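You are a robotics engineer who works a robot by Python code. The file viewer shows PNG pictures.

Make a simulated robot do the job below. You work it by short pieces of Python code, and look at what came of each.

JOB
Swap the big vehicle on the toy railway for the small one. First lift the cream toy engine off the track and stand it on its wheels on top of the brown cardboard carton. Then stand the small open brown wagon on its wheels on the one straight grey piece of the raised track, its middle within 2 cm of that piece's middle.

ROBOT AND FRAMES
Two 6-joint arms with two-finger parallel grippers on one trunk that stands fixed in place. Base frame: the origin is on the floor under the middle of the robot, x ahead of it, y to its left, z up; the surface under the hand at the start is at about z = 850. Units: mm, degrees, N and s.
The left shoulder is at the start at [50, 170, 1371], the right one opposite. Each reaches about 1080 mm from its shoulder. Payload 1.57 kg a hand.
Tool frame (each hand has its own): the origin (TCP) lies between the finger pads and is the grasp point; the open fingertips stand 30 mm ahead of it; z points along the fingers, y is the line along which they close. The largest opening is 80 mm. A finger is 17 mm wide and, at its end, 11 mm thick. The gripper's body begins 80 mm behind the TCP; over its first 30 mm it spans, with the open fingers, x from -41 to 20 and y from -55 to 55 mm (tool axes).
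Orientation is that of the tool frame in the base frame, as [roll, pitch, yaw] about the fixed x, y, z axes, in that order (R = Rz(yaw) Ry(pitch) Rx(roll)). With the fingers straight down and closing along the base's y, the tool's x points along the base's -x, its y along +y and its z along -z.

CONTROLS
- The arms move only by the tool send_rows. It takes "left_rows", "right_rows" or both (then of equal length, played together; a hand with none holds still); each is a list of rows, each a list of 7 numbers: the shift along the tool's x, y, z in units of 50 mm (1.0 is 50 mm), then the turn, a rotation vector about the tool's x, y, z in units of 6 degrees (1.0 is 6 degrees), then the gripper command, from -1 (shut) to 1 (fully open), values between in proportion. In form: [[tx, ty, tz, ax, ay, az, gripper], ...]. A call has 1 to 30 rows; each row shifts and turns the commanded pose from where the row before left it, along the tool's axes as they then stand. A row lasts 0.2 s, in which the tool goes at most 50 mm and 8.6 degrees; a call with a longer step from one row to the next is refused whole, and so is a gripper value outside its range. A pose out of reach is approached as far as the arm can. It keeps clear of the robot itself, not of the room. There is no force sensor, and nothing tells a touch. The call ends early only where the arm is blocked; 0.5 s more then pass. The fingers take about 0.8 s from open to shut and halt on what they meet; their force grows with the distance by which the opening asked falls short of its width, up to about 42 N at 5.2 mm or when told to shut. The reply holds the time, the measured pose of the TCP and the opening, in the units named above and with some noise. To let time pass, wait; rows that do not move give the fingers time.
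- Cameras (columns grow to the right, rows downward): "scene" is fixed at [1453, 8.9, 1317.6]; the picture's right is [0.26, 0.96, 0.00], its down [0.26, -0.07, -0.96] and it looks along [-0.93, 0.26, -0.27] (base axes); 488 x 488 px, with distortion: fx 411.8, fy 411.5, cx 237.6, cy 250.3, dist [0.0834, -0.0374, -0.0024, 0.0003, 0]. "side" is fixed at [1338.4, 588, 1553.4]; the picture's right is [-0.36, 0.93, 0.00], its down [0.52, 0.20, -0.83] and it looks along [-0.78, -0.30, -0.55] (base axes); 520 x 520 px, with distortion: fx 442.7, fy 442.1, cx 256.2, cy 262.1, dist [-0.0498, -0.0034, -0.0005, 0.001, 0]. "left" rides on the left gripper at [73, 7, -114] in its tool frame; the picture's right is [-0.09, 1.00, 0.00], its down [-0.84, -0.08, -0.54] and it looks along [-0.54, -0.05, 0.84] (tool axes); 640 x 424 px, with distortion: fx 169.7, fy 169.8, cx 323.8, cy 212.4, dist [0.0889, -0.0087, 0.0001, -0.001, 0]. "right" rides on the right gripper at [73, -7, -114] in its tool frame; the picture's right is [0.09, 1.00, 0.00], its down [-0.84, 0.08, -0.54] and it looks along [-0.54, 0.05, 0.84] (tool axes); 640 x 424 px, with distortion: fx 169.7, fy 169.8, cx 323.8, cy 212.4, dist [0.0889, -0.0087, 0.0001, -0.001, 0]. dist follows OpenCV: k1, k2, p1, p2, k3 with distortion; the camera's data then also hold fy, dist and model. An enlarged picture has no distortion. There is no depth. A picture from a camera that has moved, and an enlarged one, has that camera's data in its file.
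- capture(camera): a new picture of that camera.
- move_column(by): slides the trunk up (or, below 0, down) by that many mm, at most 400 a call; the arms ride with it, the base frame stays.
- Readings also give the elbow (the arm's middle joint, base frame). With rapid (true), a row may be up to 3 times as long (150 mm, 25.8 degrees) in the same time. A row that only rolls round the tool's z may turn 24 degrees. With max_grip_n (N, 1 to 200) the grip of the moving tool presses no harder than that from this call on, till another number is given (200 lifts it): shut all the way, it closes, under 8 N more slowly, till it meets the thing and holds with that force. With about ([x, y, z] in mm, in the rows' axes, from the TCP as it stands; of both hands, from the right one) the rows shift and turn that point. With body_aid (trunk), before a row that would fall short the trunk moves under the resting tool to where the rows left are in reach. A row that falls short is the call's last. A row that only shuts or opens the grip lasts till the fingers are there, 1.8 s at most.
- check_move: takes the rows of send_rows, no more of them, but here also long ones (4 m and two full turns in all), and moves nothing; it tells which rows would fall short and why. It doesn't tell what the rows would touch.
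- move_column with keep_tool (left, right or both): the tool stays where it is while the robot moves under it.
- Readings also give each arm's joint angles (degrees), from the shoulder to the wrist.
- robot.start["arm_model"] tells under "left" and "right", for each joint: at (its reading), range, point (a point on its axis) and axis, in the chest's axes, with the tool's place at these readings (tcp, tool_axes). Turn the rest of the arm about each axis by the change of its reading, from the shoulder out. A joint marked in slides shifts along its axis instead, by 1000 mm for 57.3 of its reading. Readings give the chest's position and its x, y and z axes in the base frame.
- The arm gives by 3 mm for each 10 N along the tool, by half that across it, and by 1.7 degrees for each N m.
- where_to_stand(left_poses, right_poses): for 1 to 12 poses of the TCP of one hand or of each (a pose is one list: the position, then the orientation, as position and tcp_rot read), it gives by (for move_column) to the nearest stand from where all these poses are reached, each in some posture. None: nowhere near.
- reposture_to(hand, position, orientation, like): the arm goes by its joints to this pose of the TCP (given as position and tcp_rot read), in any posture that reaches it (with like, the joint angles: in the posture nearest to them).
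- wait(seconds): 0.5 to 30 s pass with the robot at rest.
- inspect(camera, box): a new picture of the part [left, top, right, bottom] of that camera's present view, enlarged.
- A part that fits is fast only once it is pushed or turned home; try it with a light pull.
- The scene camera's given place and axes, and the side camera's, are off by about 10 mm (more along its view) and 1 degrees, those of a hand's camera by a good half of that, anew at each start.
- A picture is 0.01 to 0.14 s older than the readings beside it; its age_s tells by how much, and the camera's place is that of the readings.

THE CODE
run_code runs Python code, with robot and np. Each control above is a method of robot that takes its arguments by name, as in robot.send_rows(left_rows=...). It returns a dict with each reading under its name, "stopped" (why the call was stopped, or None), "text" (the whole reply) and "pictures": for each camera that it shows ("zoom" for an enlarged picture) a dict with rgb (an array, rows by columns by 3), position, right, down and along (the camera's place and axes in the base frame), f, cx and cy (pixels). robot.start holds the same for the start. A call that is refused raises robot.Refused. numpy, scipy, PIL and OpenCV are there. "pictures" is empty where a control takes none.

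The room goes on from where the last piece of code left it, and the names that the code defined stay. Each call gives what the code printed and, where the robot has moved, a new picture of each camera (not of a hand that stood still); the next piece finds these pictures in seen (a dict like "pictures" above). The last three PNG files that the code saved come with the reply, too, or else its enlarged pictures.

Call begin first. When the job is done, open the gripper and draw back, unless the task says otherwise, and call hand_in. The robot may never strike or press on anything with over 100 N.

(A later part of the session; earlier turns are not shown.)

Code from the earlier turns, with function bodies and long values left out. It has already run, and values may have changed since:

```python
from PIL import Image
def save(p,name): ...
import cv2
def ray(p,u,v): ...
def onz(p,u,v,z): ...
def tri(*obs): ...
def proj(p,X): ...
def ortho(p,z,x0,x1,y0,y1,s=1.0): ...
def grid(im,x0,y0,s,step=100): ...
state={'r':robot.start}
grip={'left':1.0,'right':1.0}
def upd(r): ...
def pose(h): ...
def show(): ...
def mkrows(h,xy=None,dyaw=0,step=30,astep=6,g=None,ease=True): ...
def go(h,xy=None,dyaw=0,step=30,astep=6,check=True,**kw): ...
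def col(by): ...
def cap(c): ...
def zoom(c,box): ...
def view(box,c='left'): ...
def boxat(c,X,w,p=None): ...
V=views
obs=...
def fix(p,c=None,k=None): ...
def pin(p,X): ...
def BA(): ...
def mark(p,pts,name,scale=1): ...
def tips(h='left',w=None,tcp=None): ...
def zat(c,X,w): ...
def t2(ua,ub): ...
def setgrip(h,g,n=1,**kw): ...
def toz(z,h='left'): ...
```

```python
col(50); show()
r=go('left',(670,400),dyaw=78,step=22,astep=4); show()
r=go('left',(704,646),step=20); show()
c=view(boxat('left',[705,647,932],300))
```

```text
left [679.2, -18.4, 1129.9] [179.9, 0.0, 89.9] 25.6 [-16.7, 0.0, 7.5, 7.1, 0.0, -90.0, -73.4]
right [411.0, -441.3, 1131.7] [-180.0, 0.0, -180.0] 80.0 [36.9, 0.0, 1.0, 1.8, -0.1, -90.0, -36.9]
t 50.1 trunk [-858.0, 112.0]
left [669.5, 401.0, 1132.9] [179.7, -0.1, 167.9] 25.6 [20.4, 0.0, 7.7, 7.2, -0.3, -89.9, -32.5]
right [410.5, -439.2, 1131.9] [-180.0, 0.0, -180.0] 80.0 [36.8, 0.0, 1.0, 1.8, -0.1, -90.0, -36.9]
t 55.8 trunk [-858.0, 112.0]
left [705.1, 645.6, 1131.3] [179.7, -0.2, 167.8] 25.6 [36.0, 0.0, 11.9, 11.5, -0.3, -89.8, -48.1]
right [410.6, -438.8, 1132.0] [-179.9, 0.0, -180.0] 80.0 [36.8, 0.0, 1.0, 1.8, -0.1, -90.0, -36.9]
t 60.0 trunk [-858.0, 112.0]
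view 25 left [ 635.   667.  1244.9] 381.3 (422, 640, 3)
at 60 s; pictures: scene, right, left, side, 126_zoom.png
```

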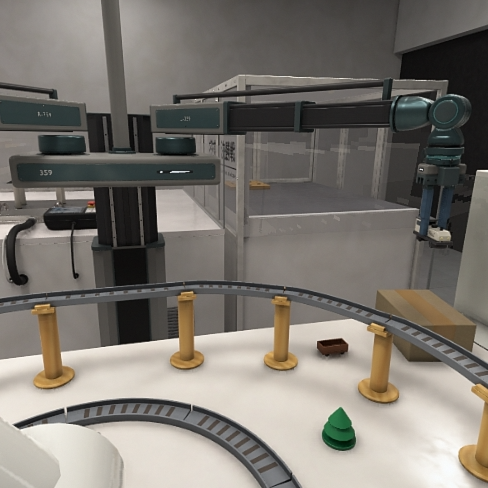

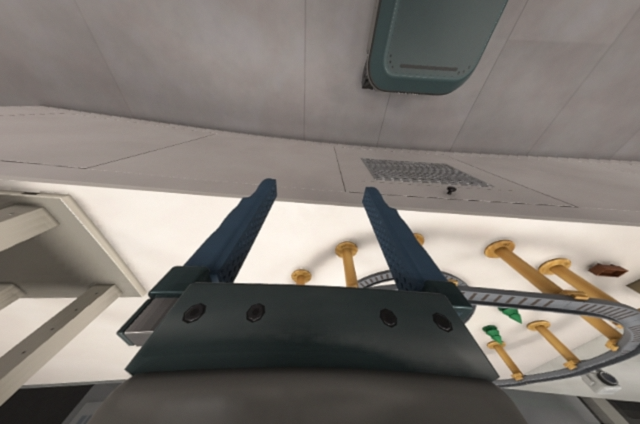

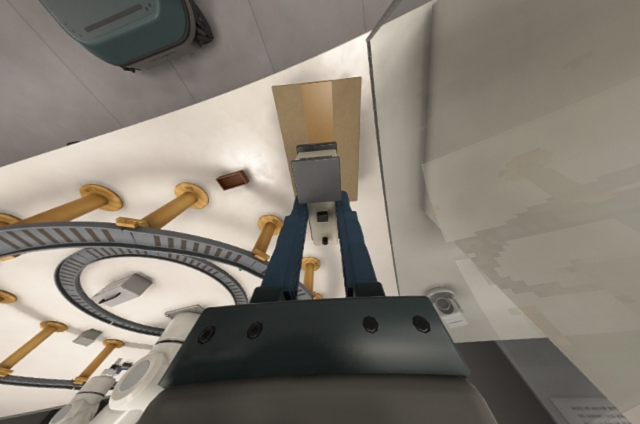

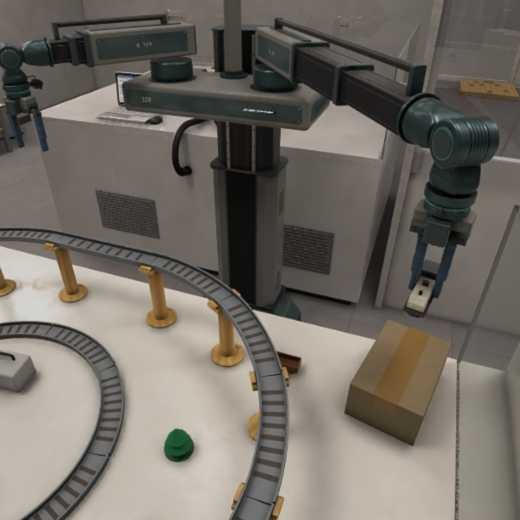

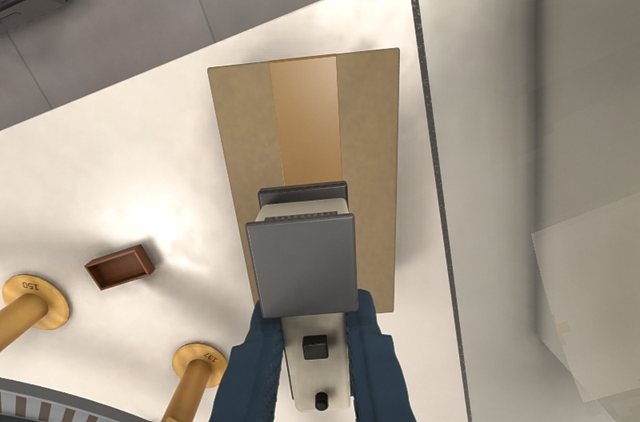

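```python
obs['Kd'].append((c,208,69)); obs['Kc'].append((c,399,48)); obs['Kb'].append((c,393,312))
P=BA()
toz(995); show()
a=zat('scene',[705,647,960],90); b=zat('side',[705,647,960],110)
```

```text
A [ 696.1   -3.3 1062. ] [0.5, 0.6, 1.0, 0.8, 1.2, 0.4, 0.2, 0.2, 0.7]
B [ 696.5   29.9 1061.8] [0.2, 0.7, 0.7, 0.8, 1.0, 1.0, 0.3, 1.5, 0.4]
C [ 663.3   29.7 1061.9] [0.7, 0.2, 0.2, 0.7, 1.1, 0.6, 0.1, 0.3, 0.9]
D [ 663.2   -3.6 1062.1] [0.9, 0.2, 0.5, 1.1, 0.6, 0.4, 0.4, 1.0, 0.3]
chim [ 679.8  -52.9 1055.9] [0.6, 0.9, 0.4, 0.9, 0.7, 0.4, 0.2, 0.1]
dome [ 679.7  -23.7 1055.6] [1.2, 1.3, 0.8, 0.3, 1.0, 1.0, 0.5, 0.3, 0.0]
WA [731.5 395.  872.9] [0.9, 0.6, 0.9, 1.2, 0.2]
WB [731.3 454.5 872.8] [1.0, 0.7, 1.2, 0.6, 0.4]
WC [702.3 454.6 873.4] [0.5, 0.4, 1.0, 2.7, 0.2, 0.6]
WD [702.1 395.3 872.5] [0.4, 0.3, 0.4, 3.3, 0.7]
J1 [ 678.   110.6 1011.5] [1.1, 0.8, 3.1]
J0 [ 676.9 -143.6 1014. ] [1.0, 1.0]
Kd [594.1 604.4 933.5] [0.7, 1.0, 0.6, 0.2]
Kc [621.3 729.6 933.9] [0.6, 1.0, 0.3, 0.6]
Ka [787.1 562.9 934.2] [0.6, 0.3, 1.2]
Kb [814.  688.1 935.1] [0.8, 0.3, 1.5]
Ka0 [788.7 562.7 852.3] [0.3, 0.4, 0.9, 2.1, 0.4]
left [ 2.84 -6.09 -5.73 -0.32 -0.1  -0.33]
right [ 3.66  4.31  1.08 -0.09  0.06  0.39]
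scene [ 8.18  0.25  1.93 -0.54 -0.79 -0.83]
side [ 1.94  0.54 15.65 -0.95  0.42 -0.07]
left [704.0, 645.1, 992.9] [179.7, -0.2, 167.8] 25.6 [36.0, 0.0, 11.8, 11.5, -0.3, -89.8, -48.1]
right [409.7, -438.4, 994.2] [-179.9, 0.0, -180.0] 80.0 [36.9, 0.0, 1.0, 1.8, -0.1, -90.0, -36.9]
t 61.8 trunk [-721.0, 249.0]
view 26 scene [1453.     8.9 1317.6] 2256.4 (488, 488, 3)
view 27 side [1338.4  588.  1553.4] 2034.8 (520, 520, 3)
at 62 s; pictures: scene, right, left, side, 130_zoom.png, 132_zoom.png
```

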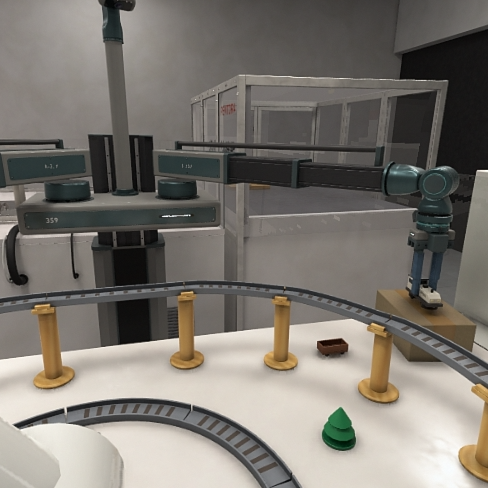

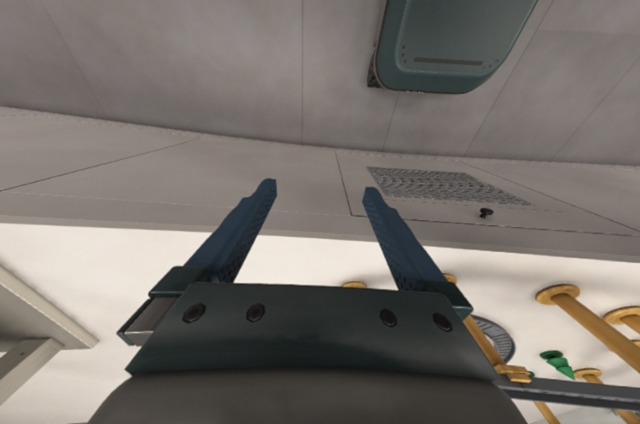

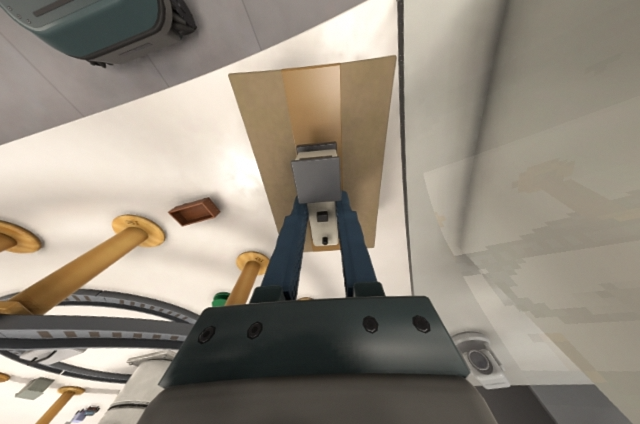

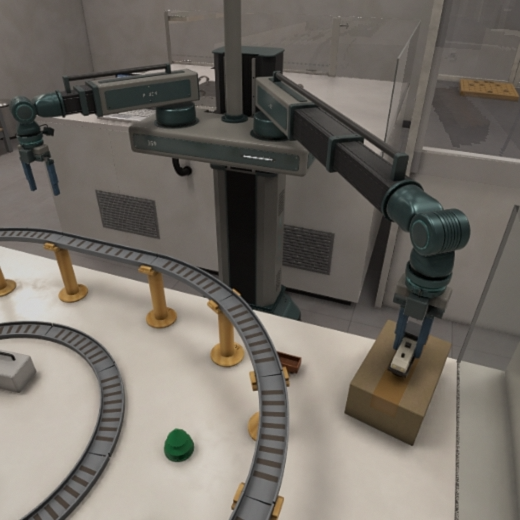

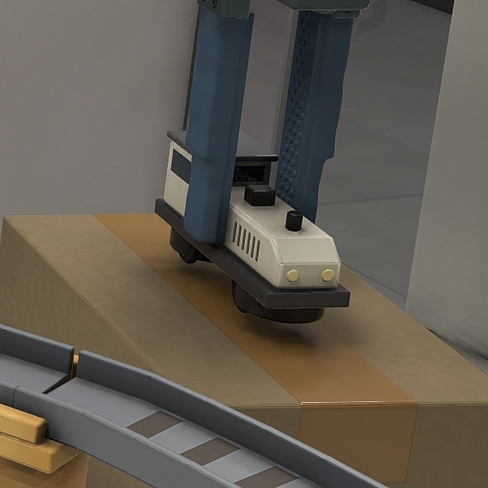

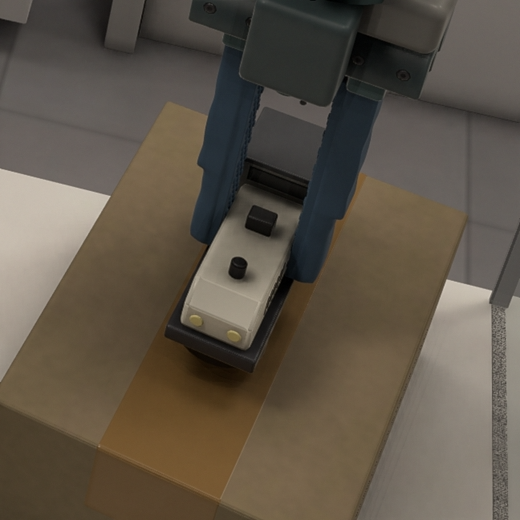

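```python
def track(ref,img,box,m=30):
    l,t,r_,b_=box
    g0=cv2.cvtColor(ref['rgb'],cv2.COLOR_RGB2GRAY).astype('f4'); g1=cv2.cvtColor(img['rgb'],cv2.COLOR_RGB2GRAY).astype('f4')
    L=max(0,l-m);T=max(0,t-m)
    res=cv2.matchTemplate(g1[T:b_+m,L:r_+m],g0[t:b_,l:r_],cv2.TM_CCOEFF_NORMED)
    y,x=np.unravel_index(res.argmax(),res.shape)
    def sub(a,b,c): 
        d=a-2*b+c
        return 0.5*(a-c)/d if d!=0 else 0
    dx=sub(*res[y,x-1:x+2]) if 0<x<res.shape[1]-1 else 0; dy=sub(*res[y-1:y+2,x]) if 0<y<res.shape[0]-1 else 0
    return np.round([x+dx+L-l,y+dy+T-t,res.max()],2)
bx=boxat('scene',[705,647,960],90,fix(cap('scene'),'scene'))
ref=zoom('scene',bx); last=0
for s in (-3,-2,-2,-1.5):
    col(s); im=zoom('scene',bx); t=track(ref,im,(270,235,345,305)); t2_=track(ref,im,(160,140,200,215))
    print(s,state['r']['left_position'],state['r']['left_tcp_rot'],state['r']['right_position'][2],state['r']['trunk travel left (down, up)'],t,t2_)
    if (t[1]-last)<0.45*2.1*abs(s): break
    last=t[1]
```

```text
-3 [705.0, 646.5, 992.0] [179.7, -0.2, 167.8] 992.4 [-718.0, 252.0] [0.17 4.16 0.99] [0.39 3.78 0.97]
-2 [703.8, 645.4, 989.2] [179.7, -0.2, 167.8] 990.0 [-716.0, 254.0] [-1.47  8.17  0.99] [-0.97  7.77  0.99]
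-2 [703.7, 644.9, 986.9] [179.7, -0.2, 167.8] 988.3 [-714.0, 256.0] [-3.07 12.73  0.99] [-2.62 11.69  0.97]
-1.5 [704.0, 646.0, 986.6] [179.8, 0.0, 167.8] 987.1 [-713.0, 257.0] [-2.31 15.91  0.99] [-2.08 15.22  0.99]
at 64 s; pictures: scene, right, left, side, 139_zoom.png, 141_zoom.png, 143_zoom.png
```

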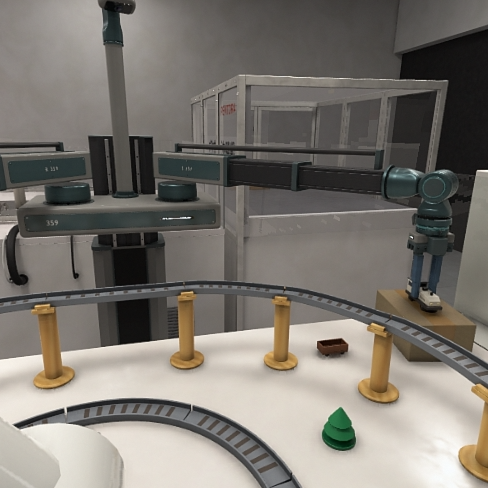

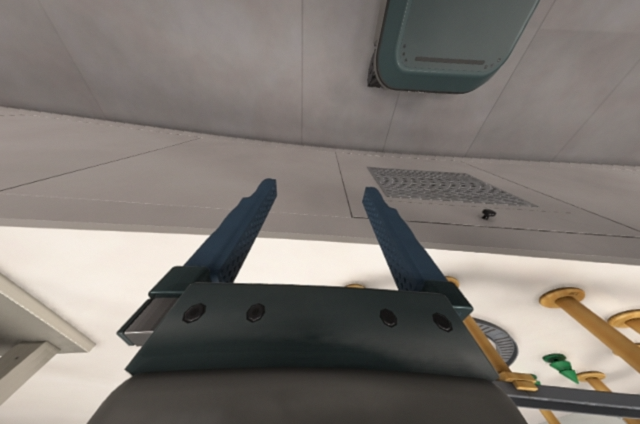

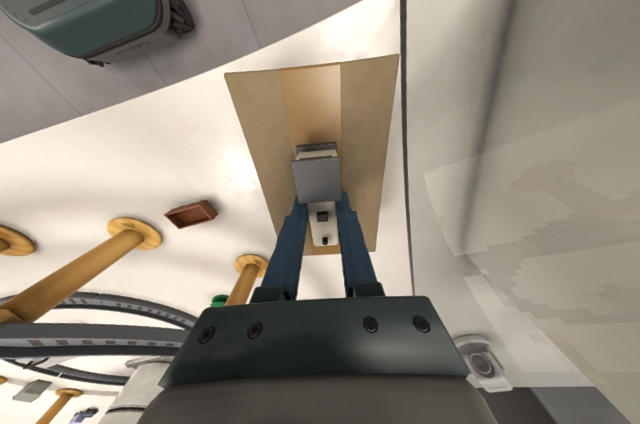

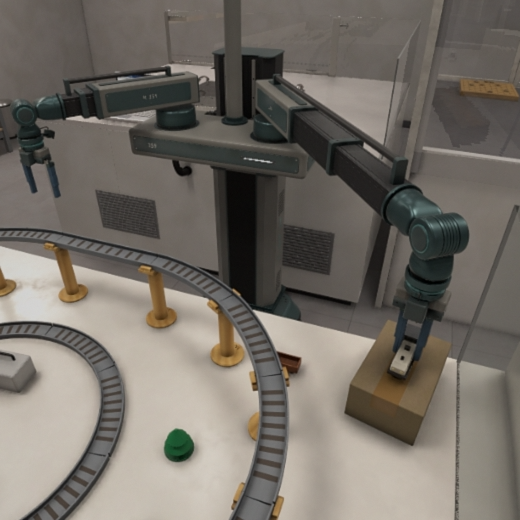

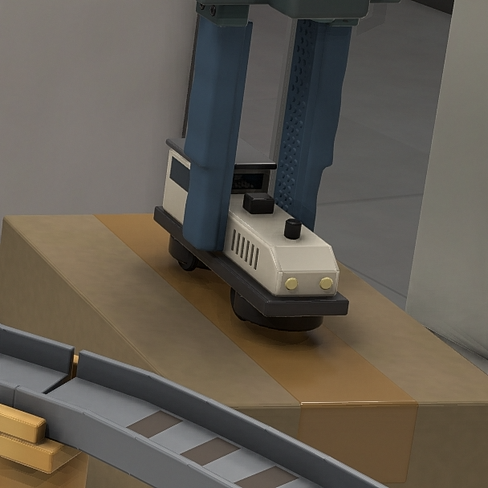

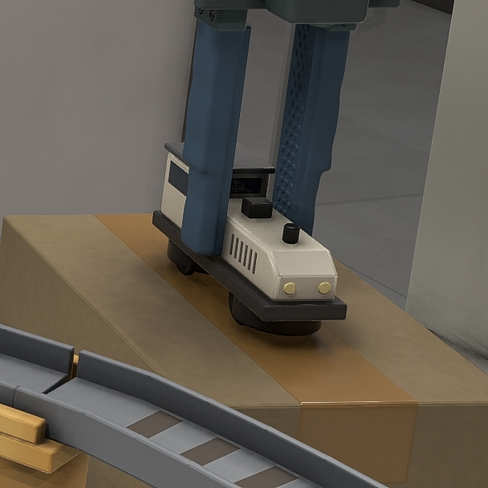

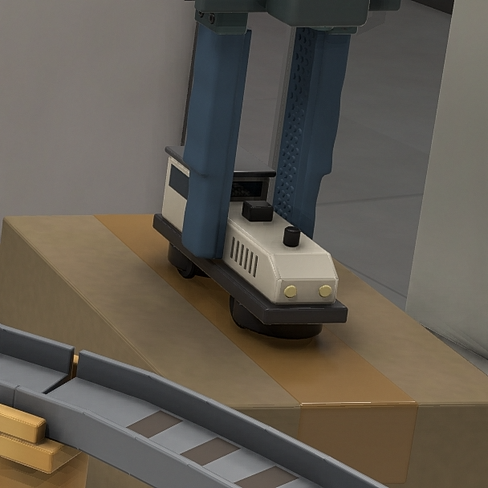

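```python
last=t[1]
for s in (-1,-1,-1,-1):
    col(s); im=zoom('scene',bx); t=track(ref,im,(270,235,345,305)); t2_=track(ref,im,(160,140,200,215))
    print(s,state['r']['left_position'],state['r']['left_tcp_rot'],state['r']['right_position'][2],state['r']['trunk travel left (down, up)'],t,t2_)
    if (t[1]-last)<0.35*2.1*abs(s): break
    last=t[1]
```

```text
-1 [704.0, 646.1, 986.2] [180.0, 0.2, 167.9] 986.7 [-712.0, 258.0] [-2.37 17.    0.99] [-2.12 16.33  0.99]
-1 [703.7, 646.0, 986.1] [180.0, 0.2, 167.9] 986.7 [-711.0, 259.0] [-3.06 16.54  0.99] [-2.79 15.96  0.99]
at 66 s; pictures: scene, side, 146_zoom.png, 148_zoom.png
```

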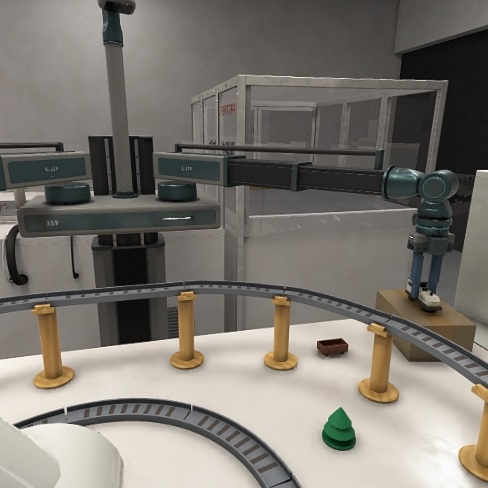

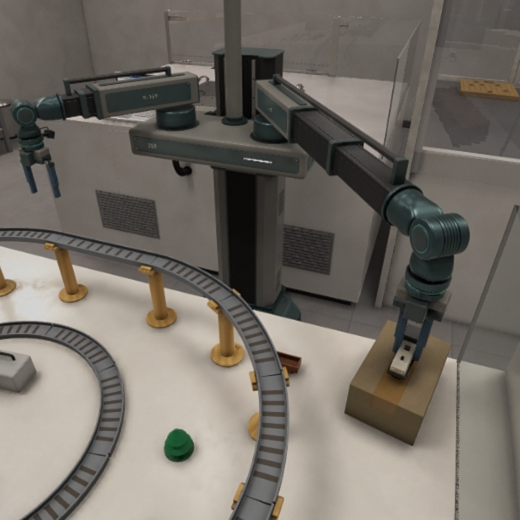

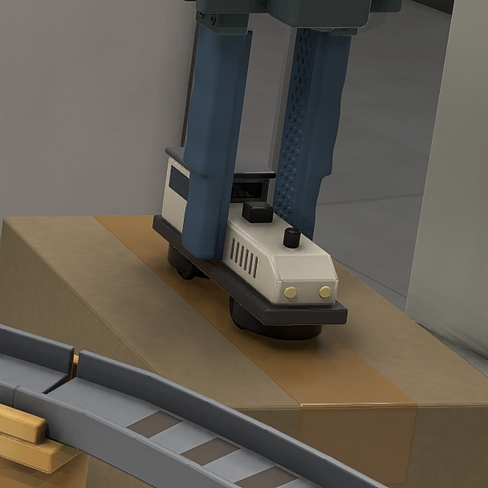

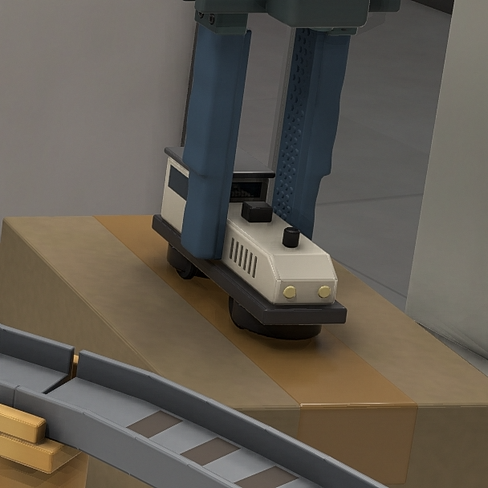

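```python
col(1.5); show()
upd(robot.send_rows(left_rows=[[0,0,0,0,0,0,g] for g in (-0.4,-0.35,-0.3,-0.25,-0.2,-0.1,0,0.1,0.2,0.3,0.3,0.3)])); grip['left']=0.3; show()
im=zoom('scene',bx); print(track(ref,im,(270,235,345,305)))
upd(robot.wait(seconds=1.5))
im=zoom('scene',bx); print(track(ref,im,(270,235,345,305)))
```

```text
left [704.0, 645.9, 986.1] [180.0, 0.2, 167.9] 25.6 [36.1, 0.0, 11.9, 11.5, 0.0, -89.9, -48.2]
right [410.7, -439.6, 986.7] [-179.9, 0.0, -180.0] 80.0 [36.8, 0.0, 1.0, 1.8, -0.1, -90.0, -36.8]
t 66.2 trunk [-712.0, 258.0]
left [703.6, 646.9, 985.0] [-180.0, -0.2, 168.0] 52.5 [36.1, 0.0, 11.9, 11.5, 0.0, -90.1, -48.2]
right [410.4, -439.4, 985.2] [-179.9, 0.0, -180.0] 80.0 [36.8, 0.0, 1.0, 1.8, -0.1, -90.0, -36.8]
t 70.0 trunk [-712.0, 258.0]
[-3.5  15.43  0.98]
[-3.5  15.44  0.98]
at 71 s; pictures: scene, left, side, 152_zoom.png, 154_zoom.png
```

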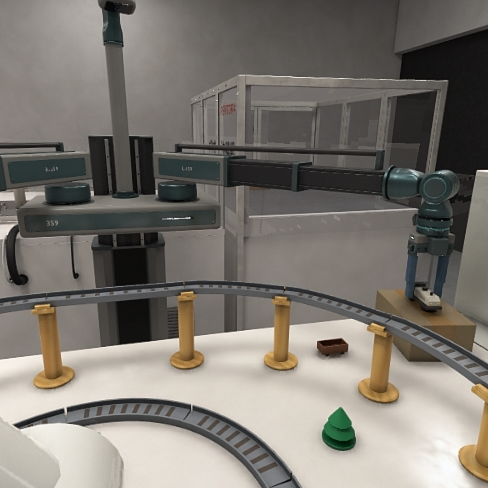

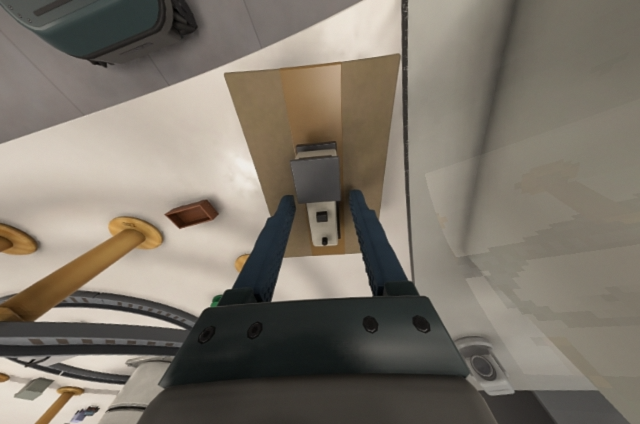

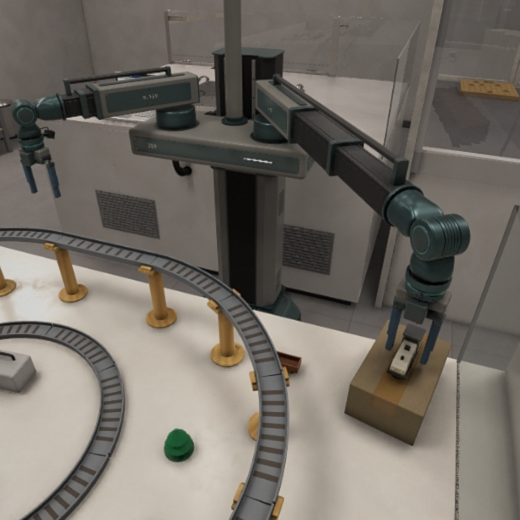

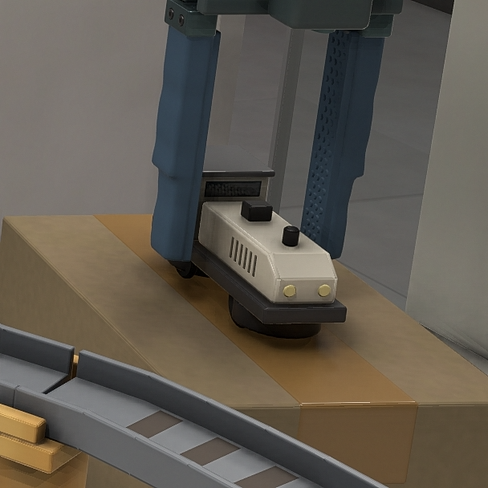

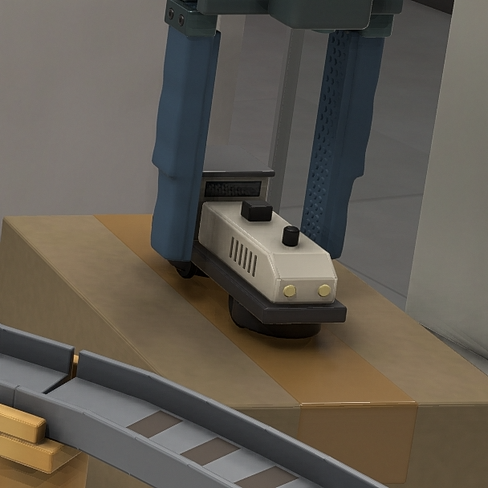

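```python
col(115); show()
ims=[]
for i in (0,2,3):
    im=grid(ortho(fix(V[i]),1005,620,900,220,600,0.8),620,220,0.8,50)
    cv2.rectangle(im,(int((395-220)/.8),int((702-620)/.8)),(int((454.6-220)/.8),int((731.5-620)/.8)),(0,255,0),1)
    ims.append(im)
Image.fromarray(np.hstack(ims)).save('a.png')
a=zat('scene',[716,425,862],82); b=zat('side',[716,425,862],87)
Image.fromarray(cv2.resize(a['rgb'],None,fx=2,fy=2,interpolation=cv2.INTER_CUBIC)).save('b.png')
Image.fromarray(cv2.resize(b['rgb'],None,fx=2,fy=2,interpolation=cv2.INTER_CUBIC)).save('c.png')
wa,wb=a,b
```

```text
left [705.1, 646.1, 1100.0] [-180.0, -0.2, 168.0] 52.5 [36.1, 0.0, 11.9, 11.5, 0.0, -90.1, -48.2]
right [410.7, -439.6, 1101.6] [-179.9, 0.0, -180.0] 80.0 [36.8, 0.0, 1.0, 1.8, -0.1, -90.0, -36.8]
t 73.4 trunk [-827.0, 143.0]
view 28 scene [1453.     8.9 1317.6] 2467.9 (488, 488, 3)
view 29 side [1338.4  588.  1553.4] 2614.5 (520, 520, 3)
at 73 s; pictures: scene, right, left, side, a.png, b.png, c.png
```

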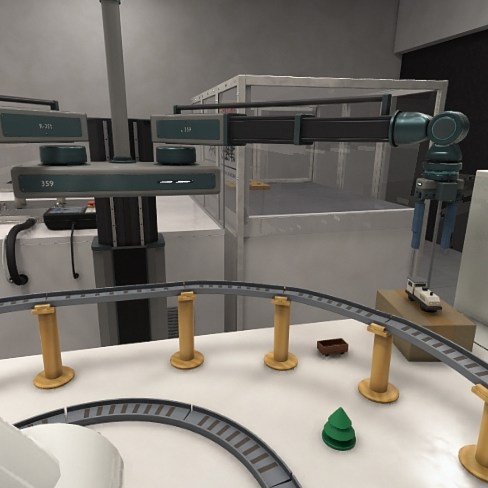

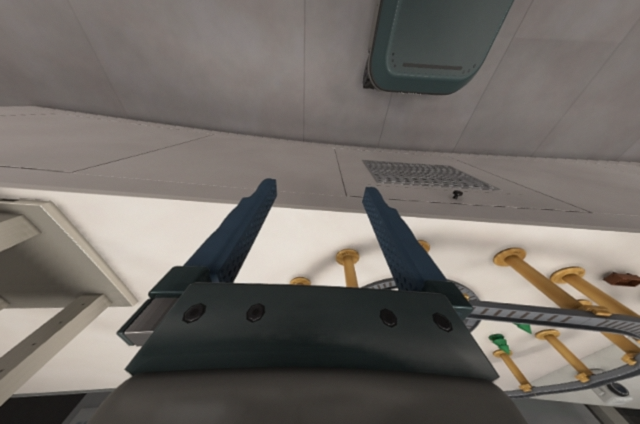

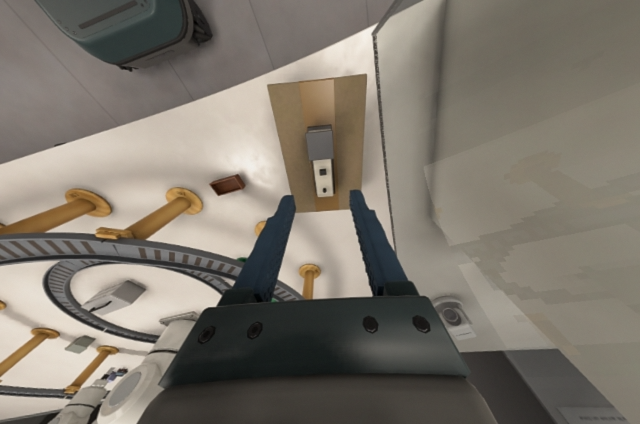

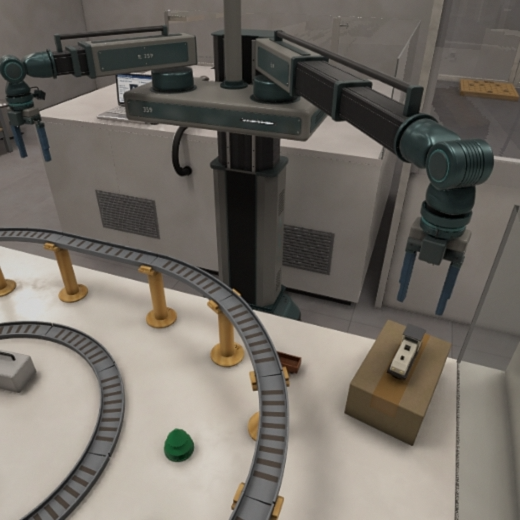

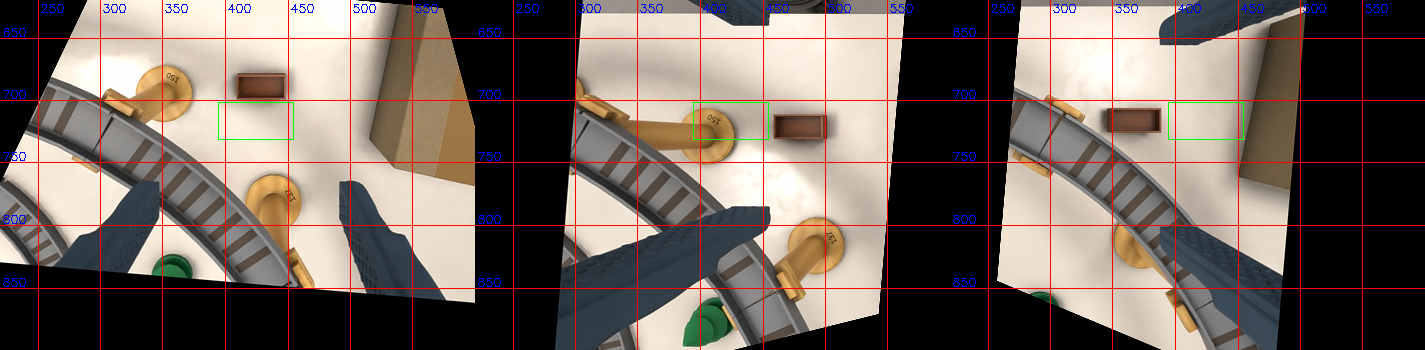

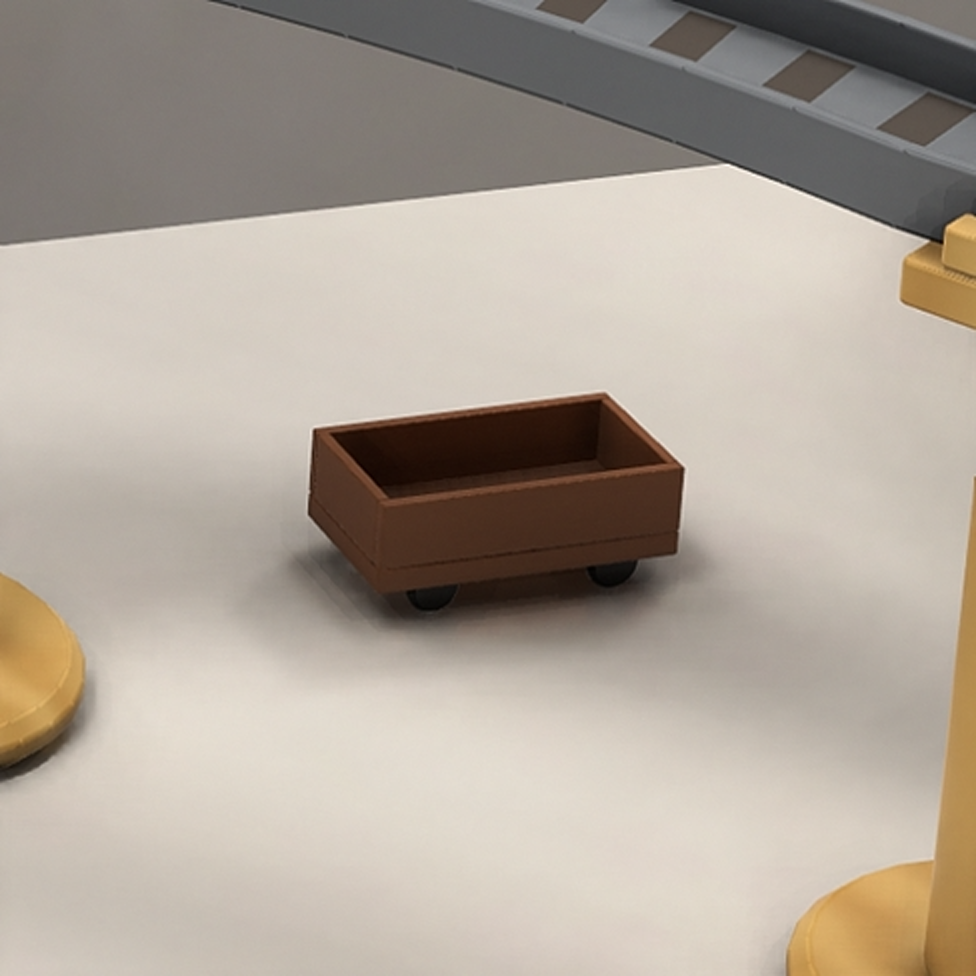

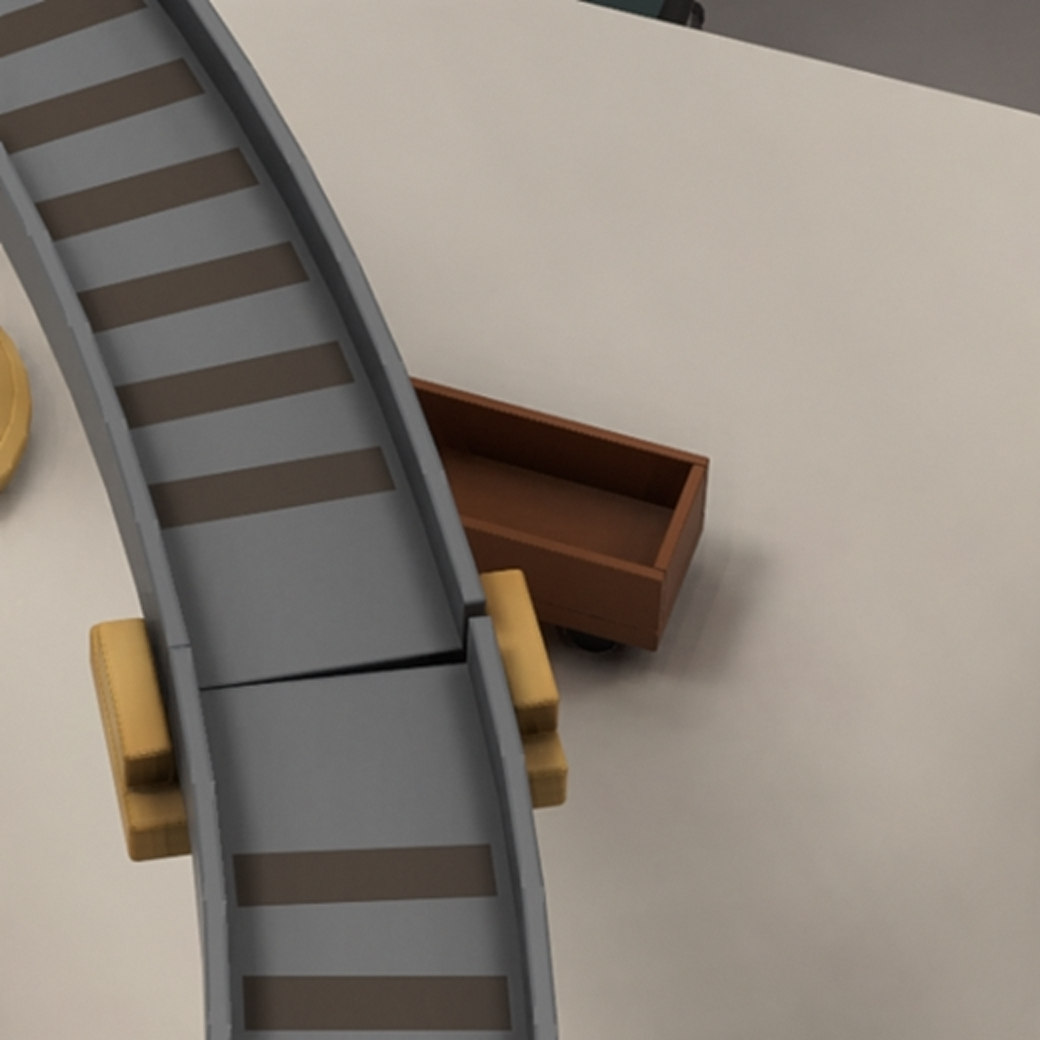

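```python
def onx(p,u,v,x):
    o,d=ray(p,u,v); return (o+d*(x-o[0])/d[0]).round(1)
h=lambda u,v:(u/2-.25,v/2-.25)
obs['WA'].append((wa,*h(384,503))); obs['WB']+= [(wa,*h(685,467)),(wb,*h(665,571))]; obs['WC']+=[(wa,*h(605,393)),(wb,*h(709,458))]; obs['WD'].append((wa,*h(314,429)))
obs['WB0']=[(wa,*h(677,553)),(wb,*h(656,650))]
P=BA()
f=fix(wa)
print([onx(f,*h(u,v),731.5) for u,v in [(384,503),(381,592),(685,467),(677,553)]], [onx(f,*h(u,v),727) for u,v in [(432,611),(612,586)]])
r=go('left',(716,480),dyaw=-78); show()
```

```text
A [ 696.1   -3.3 1061.7] [0.5, 0.6, 1.0, 0.8, 1.2, 0.4, 0.2, 0.2, 0.7]
B [ 696.5   29.9 1061.5] [0.2, 0.7, 0.7, 0.8, 1.0, 1.0, 0.2, 1.6, 0.4]
C [ 663.3   29.7 1061.5] [0.7, 0.2, 0.2, 0.8, 1.1, 0.5, 0.1, 0.3, 0.9]
D [ 663.2   -3.6 1061.7] [0.9, 0.2, 0.5, 1.1, 0.6, 0.4, 0.4, 0.9, 0.3]
chim [ 679.8  -52.9 1055.5] [0.6, 0.9, 0.4, 0.9, 0.7, 0.4, 0.3, 0.1]
dome [ 679.7  -23.7 1055.2] [1.2, 1.3, 0.9, 0.2, 1.0, 1.0, 0.5, 0.3, 0.0]
WA [731.4 395.1 873.2] [0.9, 0.6, 1.0, 1.2, 0.6, 0.5]
WB [731.2 454.5 873.2] [0.8, 0.7, 1.4, 0.7, 0.2, 0.5, 1.7]
WC [702.3 454.5 873.2] [0.6, 0.4, 0.9, 2.9, 0.1, 0.3, 0.1, 0.7]
WD [702.1 395.3 872.7] [0.4, 0.3, 0.4, 3.2, 0.9, 0.3]
J1 [ 678.   110.6 1011.4] [1.1, 0.8, 3.1]
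J0 [ 676.9 -143.5 1013.8] [1.0, 1.0]
Kd [594.2 604.5 933.1] [0.5, 1.0, 0.6, 0.2]
Kc [621.4 729.7 933.5] [0.7, 1.2, 0.3, 0.8]
Ka [787.2 563.1 933.9] [0.5, 0.5, 1.1]
Kb [814.1 688.4 934.9] [0.5, 0.3, 1.8]
Ka0 [788.8 562.8 852.1] [0.3, 0.6, 1.0, 2.0, 0.3]
WB0 [732.2 454.2 856.7] [0.3, 0.3]
left [ 2.83 -6.48 -5.44 -0.37 -0.1  -0.33]
right [ 3.67  4.12  1.34 -0.09  0.06  0.39]
scene [ 6.55 -0.02  2.83 -0.58 -0.7  -0.86]
side [ 3.25 -1.07 15.77 -1.09  0.35 -0.03]
[array([731.5, 395.1, 873.9]), array([731.5, 395.9, 855.8]), array([731.5, 454.9, 873.5]), array([731.5, 455. , 855.9])] [array([727. , 408.8, 847.7]), array([727. , 444.9, 847.9])]
left [715.0, 479.4, 1098.4] [-179.9, -0.2, 89.7] 52.5 [24.9, 0.0, 9.7, 9.3, -0.1, -89.9, -115.1]
right [410.6, -439.8, 1101.1] [-179.9, 0.0, -180.0] 80.0 [36.8, 0.0, 1.0, 1.8, -0.1, -90.0, -36.8]
t 77.3 trunk [-827.0, 143.0]
at 77 s; pictures: scene, left, side
```

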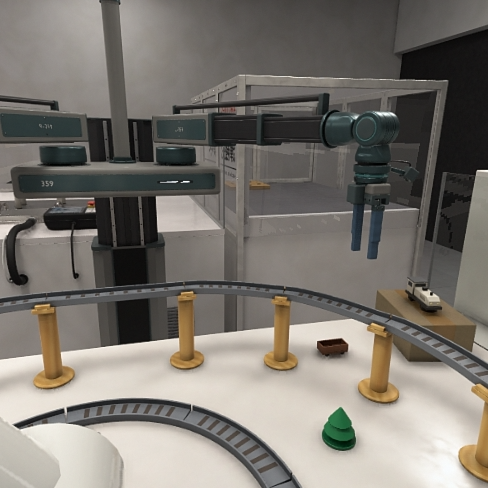

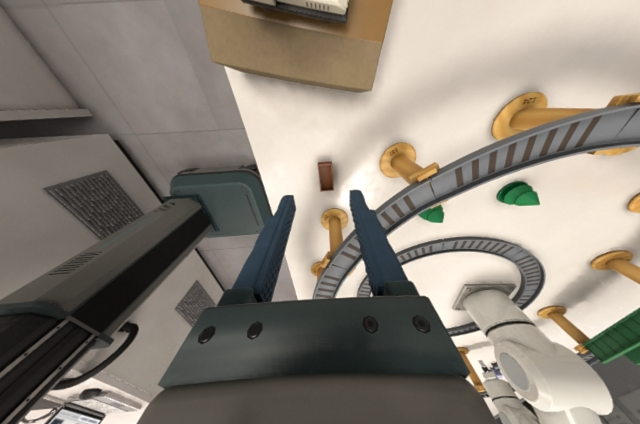

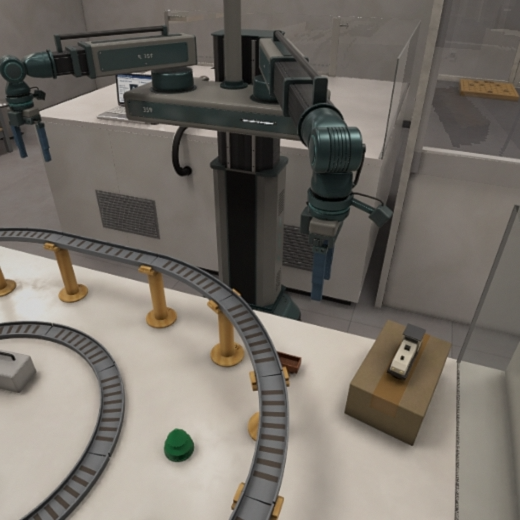

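```python
rows=[[0,0,0,0,-0.5,-0.0125,0.3]]*4
print(robot.check_move(left_rows=rows,about=[0,0,-220])['text'])
upd(robot.send_rows(left_rows=rows,about=[0,0,-220])); show()
def shift(xy,h='left',step=20,rel=False):
    p,R=pose(h); d=np.zeros(3); d[:2]=np.array(xy)-(0 if rel else p[:2])
    n=int(max(1,np.ceil(np.linalg.norm(d)/step)))
    if n>1:
        n=min(int(np.ceil(n*1.3))+1,29); w=np.minimum(1,np.minimum(np.arange(1,n+1),np.arange(n,0,-1))/3.0)
    else: w=np.ones(1)
    w=w/w.sum()
    rows=[list(map(float,R.inv().apply(d*k)/50))+[0,0,0,grip[h]] for k in w]+[[0,0,0,0,0,0,grip[h]]]
    t=robot.check_move(**{h+'_rows':rows})['text']
    if 'every row is in reach' not in t: print('CHECK',t); return
    return upd(robot.send_rows(**{h+'_rows':rows}))
shift((717,432)); show(); print(pose('left')[1].as_matrix().round(3))
```

```text
every row is in reach
left [714.7, 432.9, 1105.0] [-180.0, 11.8, 90.1] 52.5 [24.9, 0.0, 9.7, 9.3, 10.8, -94.9, -114.3]
right [410.6, -439.8, 1101.1] [-179.9, 0.0, -180.0] 80.0 [36.8, 0.0, 1.0, 1.8, -0.1, -90.0, -36.8]
t 78.6 trunk [-827.0, 143.0]
left [717.8, 431.0, 1105.4] [-180.0, 11.8, 90.1] 52.5 [24.7, 0.0, 9.7, 9.4, 10.8, -94.8, -114.1]
right [410.6, -439.9, 1101.1] [-179.9, 0.0, -180.0] 80.0 [36.8, 0.0, 1.0, 1.8, -0.1, -90.0, -36.8]
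t 79.4 trunk [-827.0, 143.0]
[[-0.002  1.     0.   ]
 [ 0.979  0.002 -0.204]
 [-0.204 -0.    -0.979]]
at 79 s; pictures: scene, left, side
```

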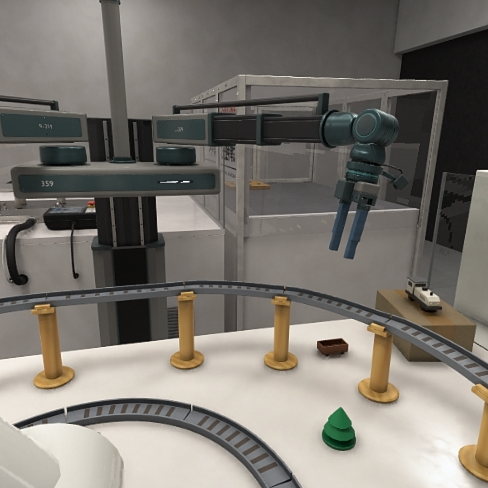

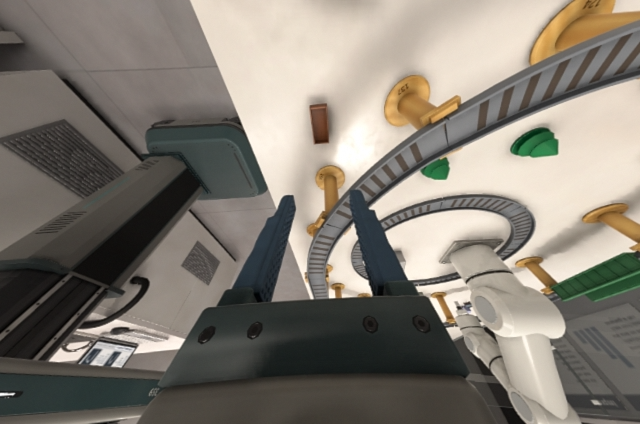

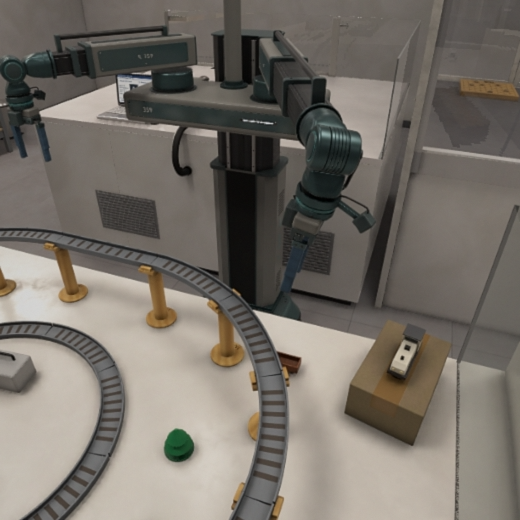

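```python
toz(1000); show(); toz(950); show()
a=zat('scene',[717,440,960],170); b=zat('side',[717,440,960],190); c=zat('left',[717,425,890],200)
mark(c,tips()+[P[k] for k in('WA','WB','WC','WD')],'c.png',1.5); save(a,'a.png'); save(b,'b.png')
```

```text
left [719.5, 431.9, 1001.4] [-180.0, 11.8, 90.1] 52.5 [24.7, 0.0, 9.7, 9.4, 10.8, -94.8, -114.2]
right [410.3, -439.1, 995.6] [-180.0, 0.0, -180.0] 80.0 [36.9, 0.0, 1.0, 1.8, -0.1, -90.0, -36.8]
t 81.2 trunk [-722.0, 248.0]
left [717.9, 432.1, 949.1] [-180.0, 11.8, 90.1] 52.5 [24.7, 0.0, 9.7, 9.4, 10.7, -94.8, -114.2]
right [409.9, -439.2, 945.2] [-179.9, 0.0, -180.0] 80.0 [36.9, 0.0, 1.0, 1.8, -0.1, -90.0, -36.9]
t 82.4 trunk [-671.0, 299.0]
view 30 scene [1453.     8.9 1317.6] 1188.4 (488, 488, 3)
view 31 side [1338.4  588.  1553.4] 1197.0 (520, 520, 3)
view 32 left [ 725.3  527.1 1045.1] 553.8 (422, 640, 3)
at 82 s; pictures: scene, right, left, side, c.png, a.png, b.png
```

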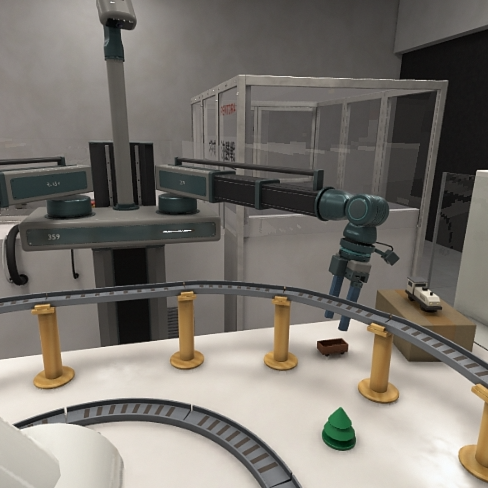

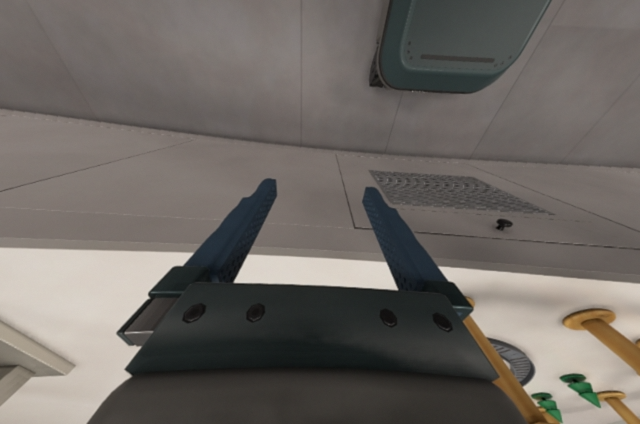

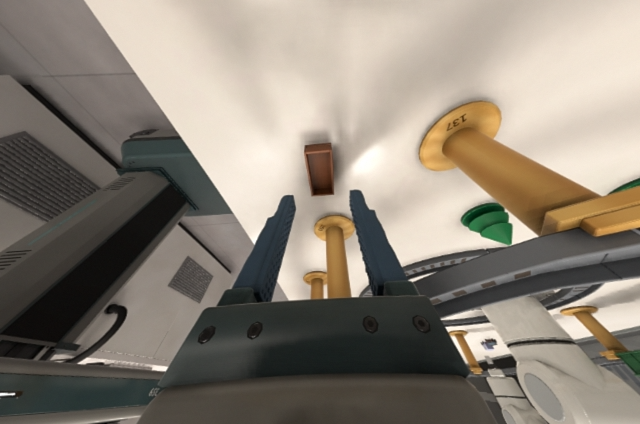

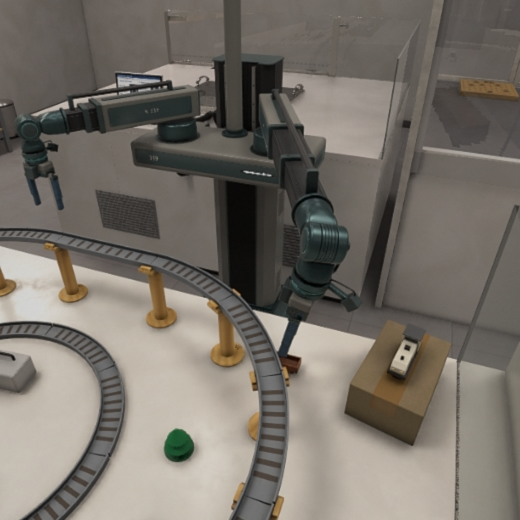

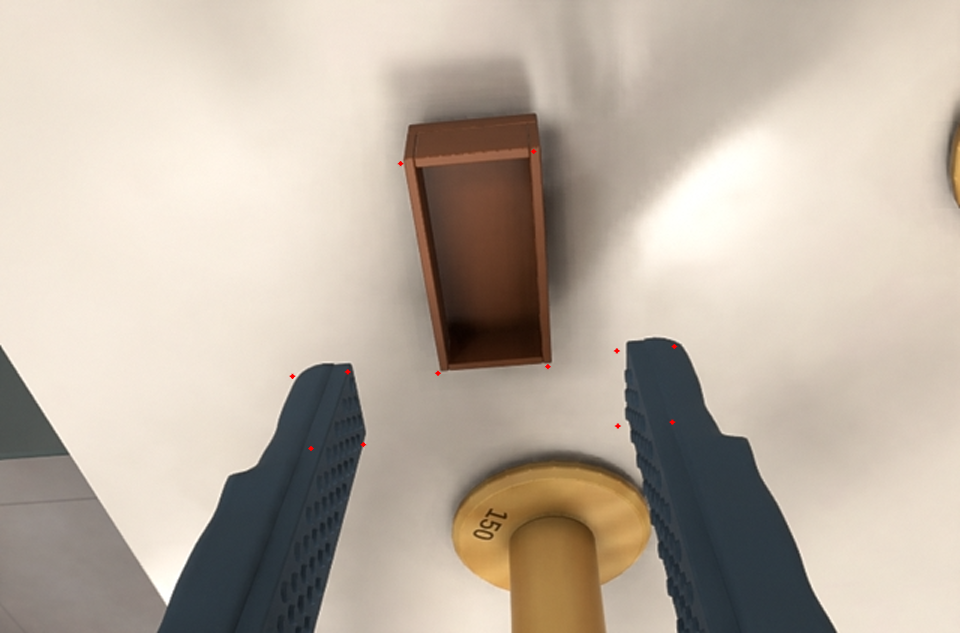

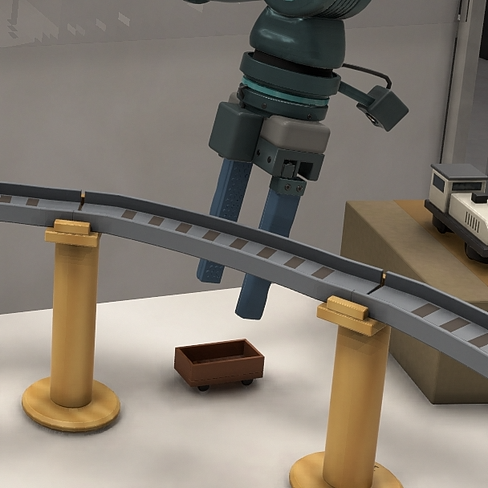

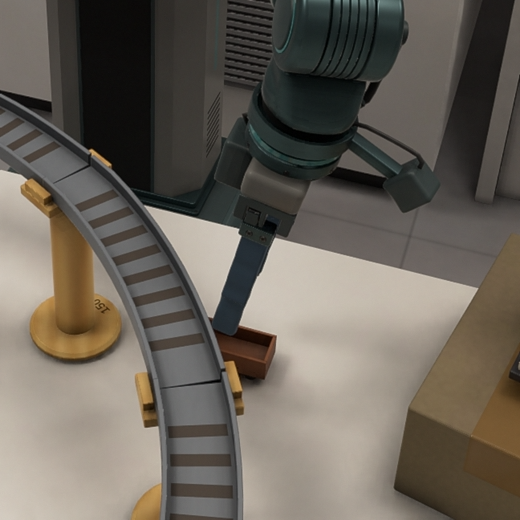

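```python
shift((-0.7,0),rel=True)
toz(915); show()
b=zat('side',[717,440,960],190)
col(-21.5); show()
a=zat('scene',[717,430,880],82); c=zat('left',[717,425,870],150)
mark(a,tips()+[P[k] for k in('WA','WB','WC','WD')],'a.png',2); save(b,'b.png'); save(c,'c.png')
```

```text
left [718.3, 430.8, 913.6] [180.0, 11.7, 90.1] 52.5 [24.7, 0.0, 9.7, 9.4, 10.7, -94.8, -114.1]
right [411.2, -439.6, 909.9] [-180.0, 0.0, -180.0] 80.0 [36.9, 0.0, 1.0, 1.8, -0.1, -90.0, -36.9]
t 83.8 trunk [-636.0, 334.0]
view 33 side [1338.4  588.  1553.4] 1197.0 (520, 520, 3)
left [717.5, 430.4, 892.3] [179.9, 11.8, 90.1] 52.5 [24.7, 0.0, 9.7, 9.4, 10.8, -94.8, -114.1]
right [409.5, -439.3, 889.3] [-180.0, 0.0, -180.0] 80.0 [36.9, 0.0, 1.0, 1.8, -0.1, -90.0, -36.9]
t 84.9 trunk [-615.0, 355.0]
view 34 scene [1453.     8.9 1317.6] 2465.4 (488, 488, 3)
view 35 left [724.1 525.7 990. ] 730.7 (422, 640, 3)
at 85 s; pictures: scene, right, left, side, a.png, b.png, c.png
```

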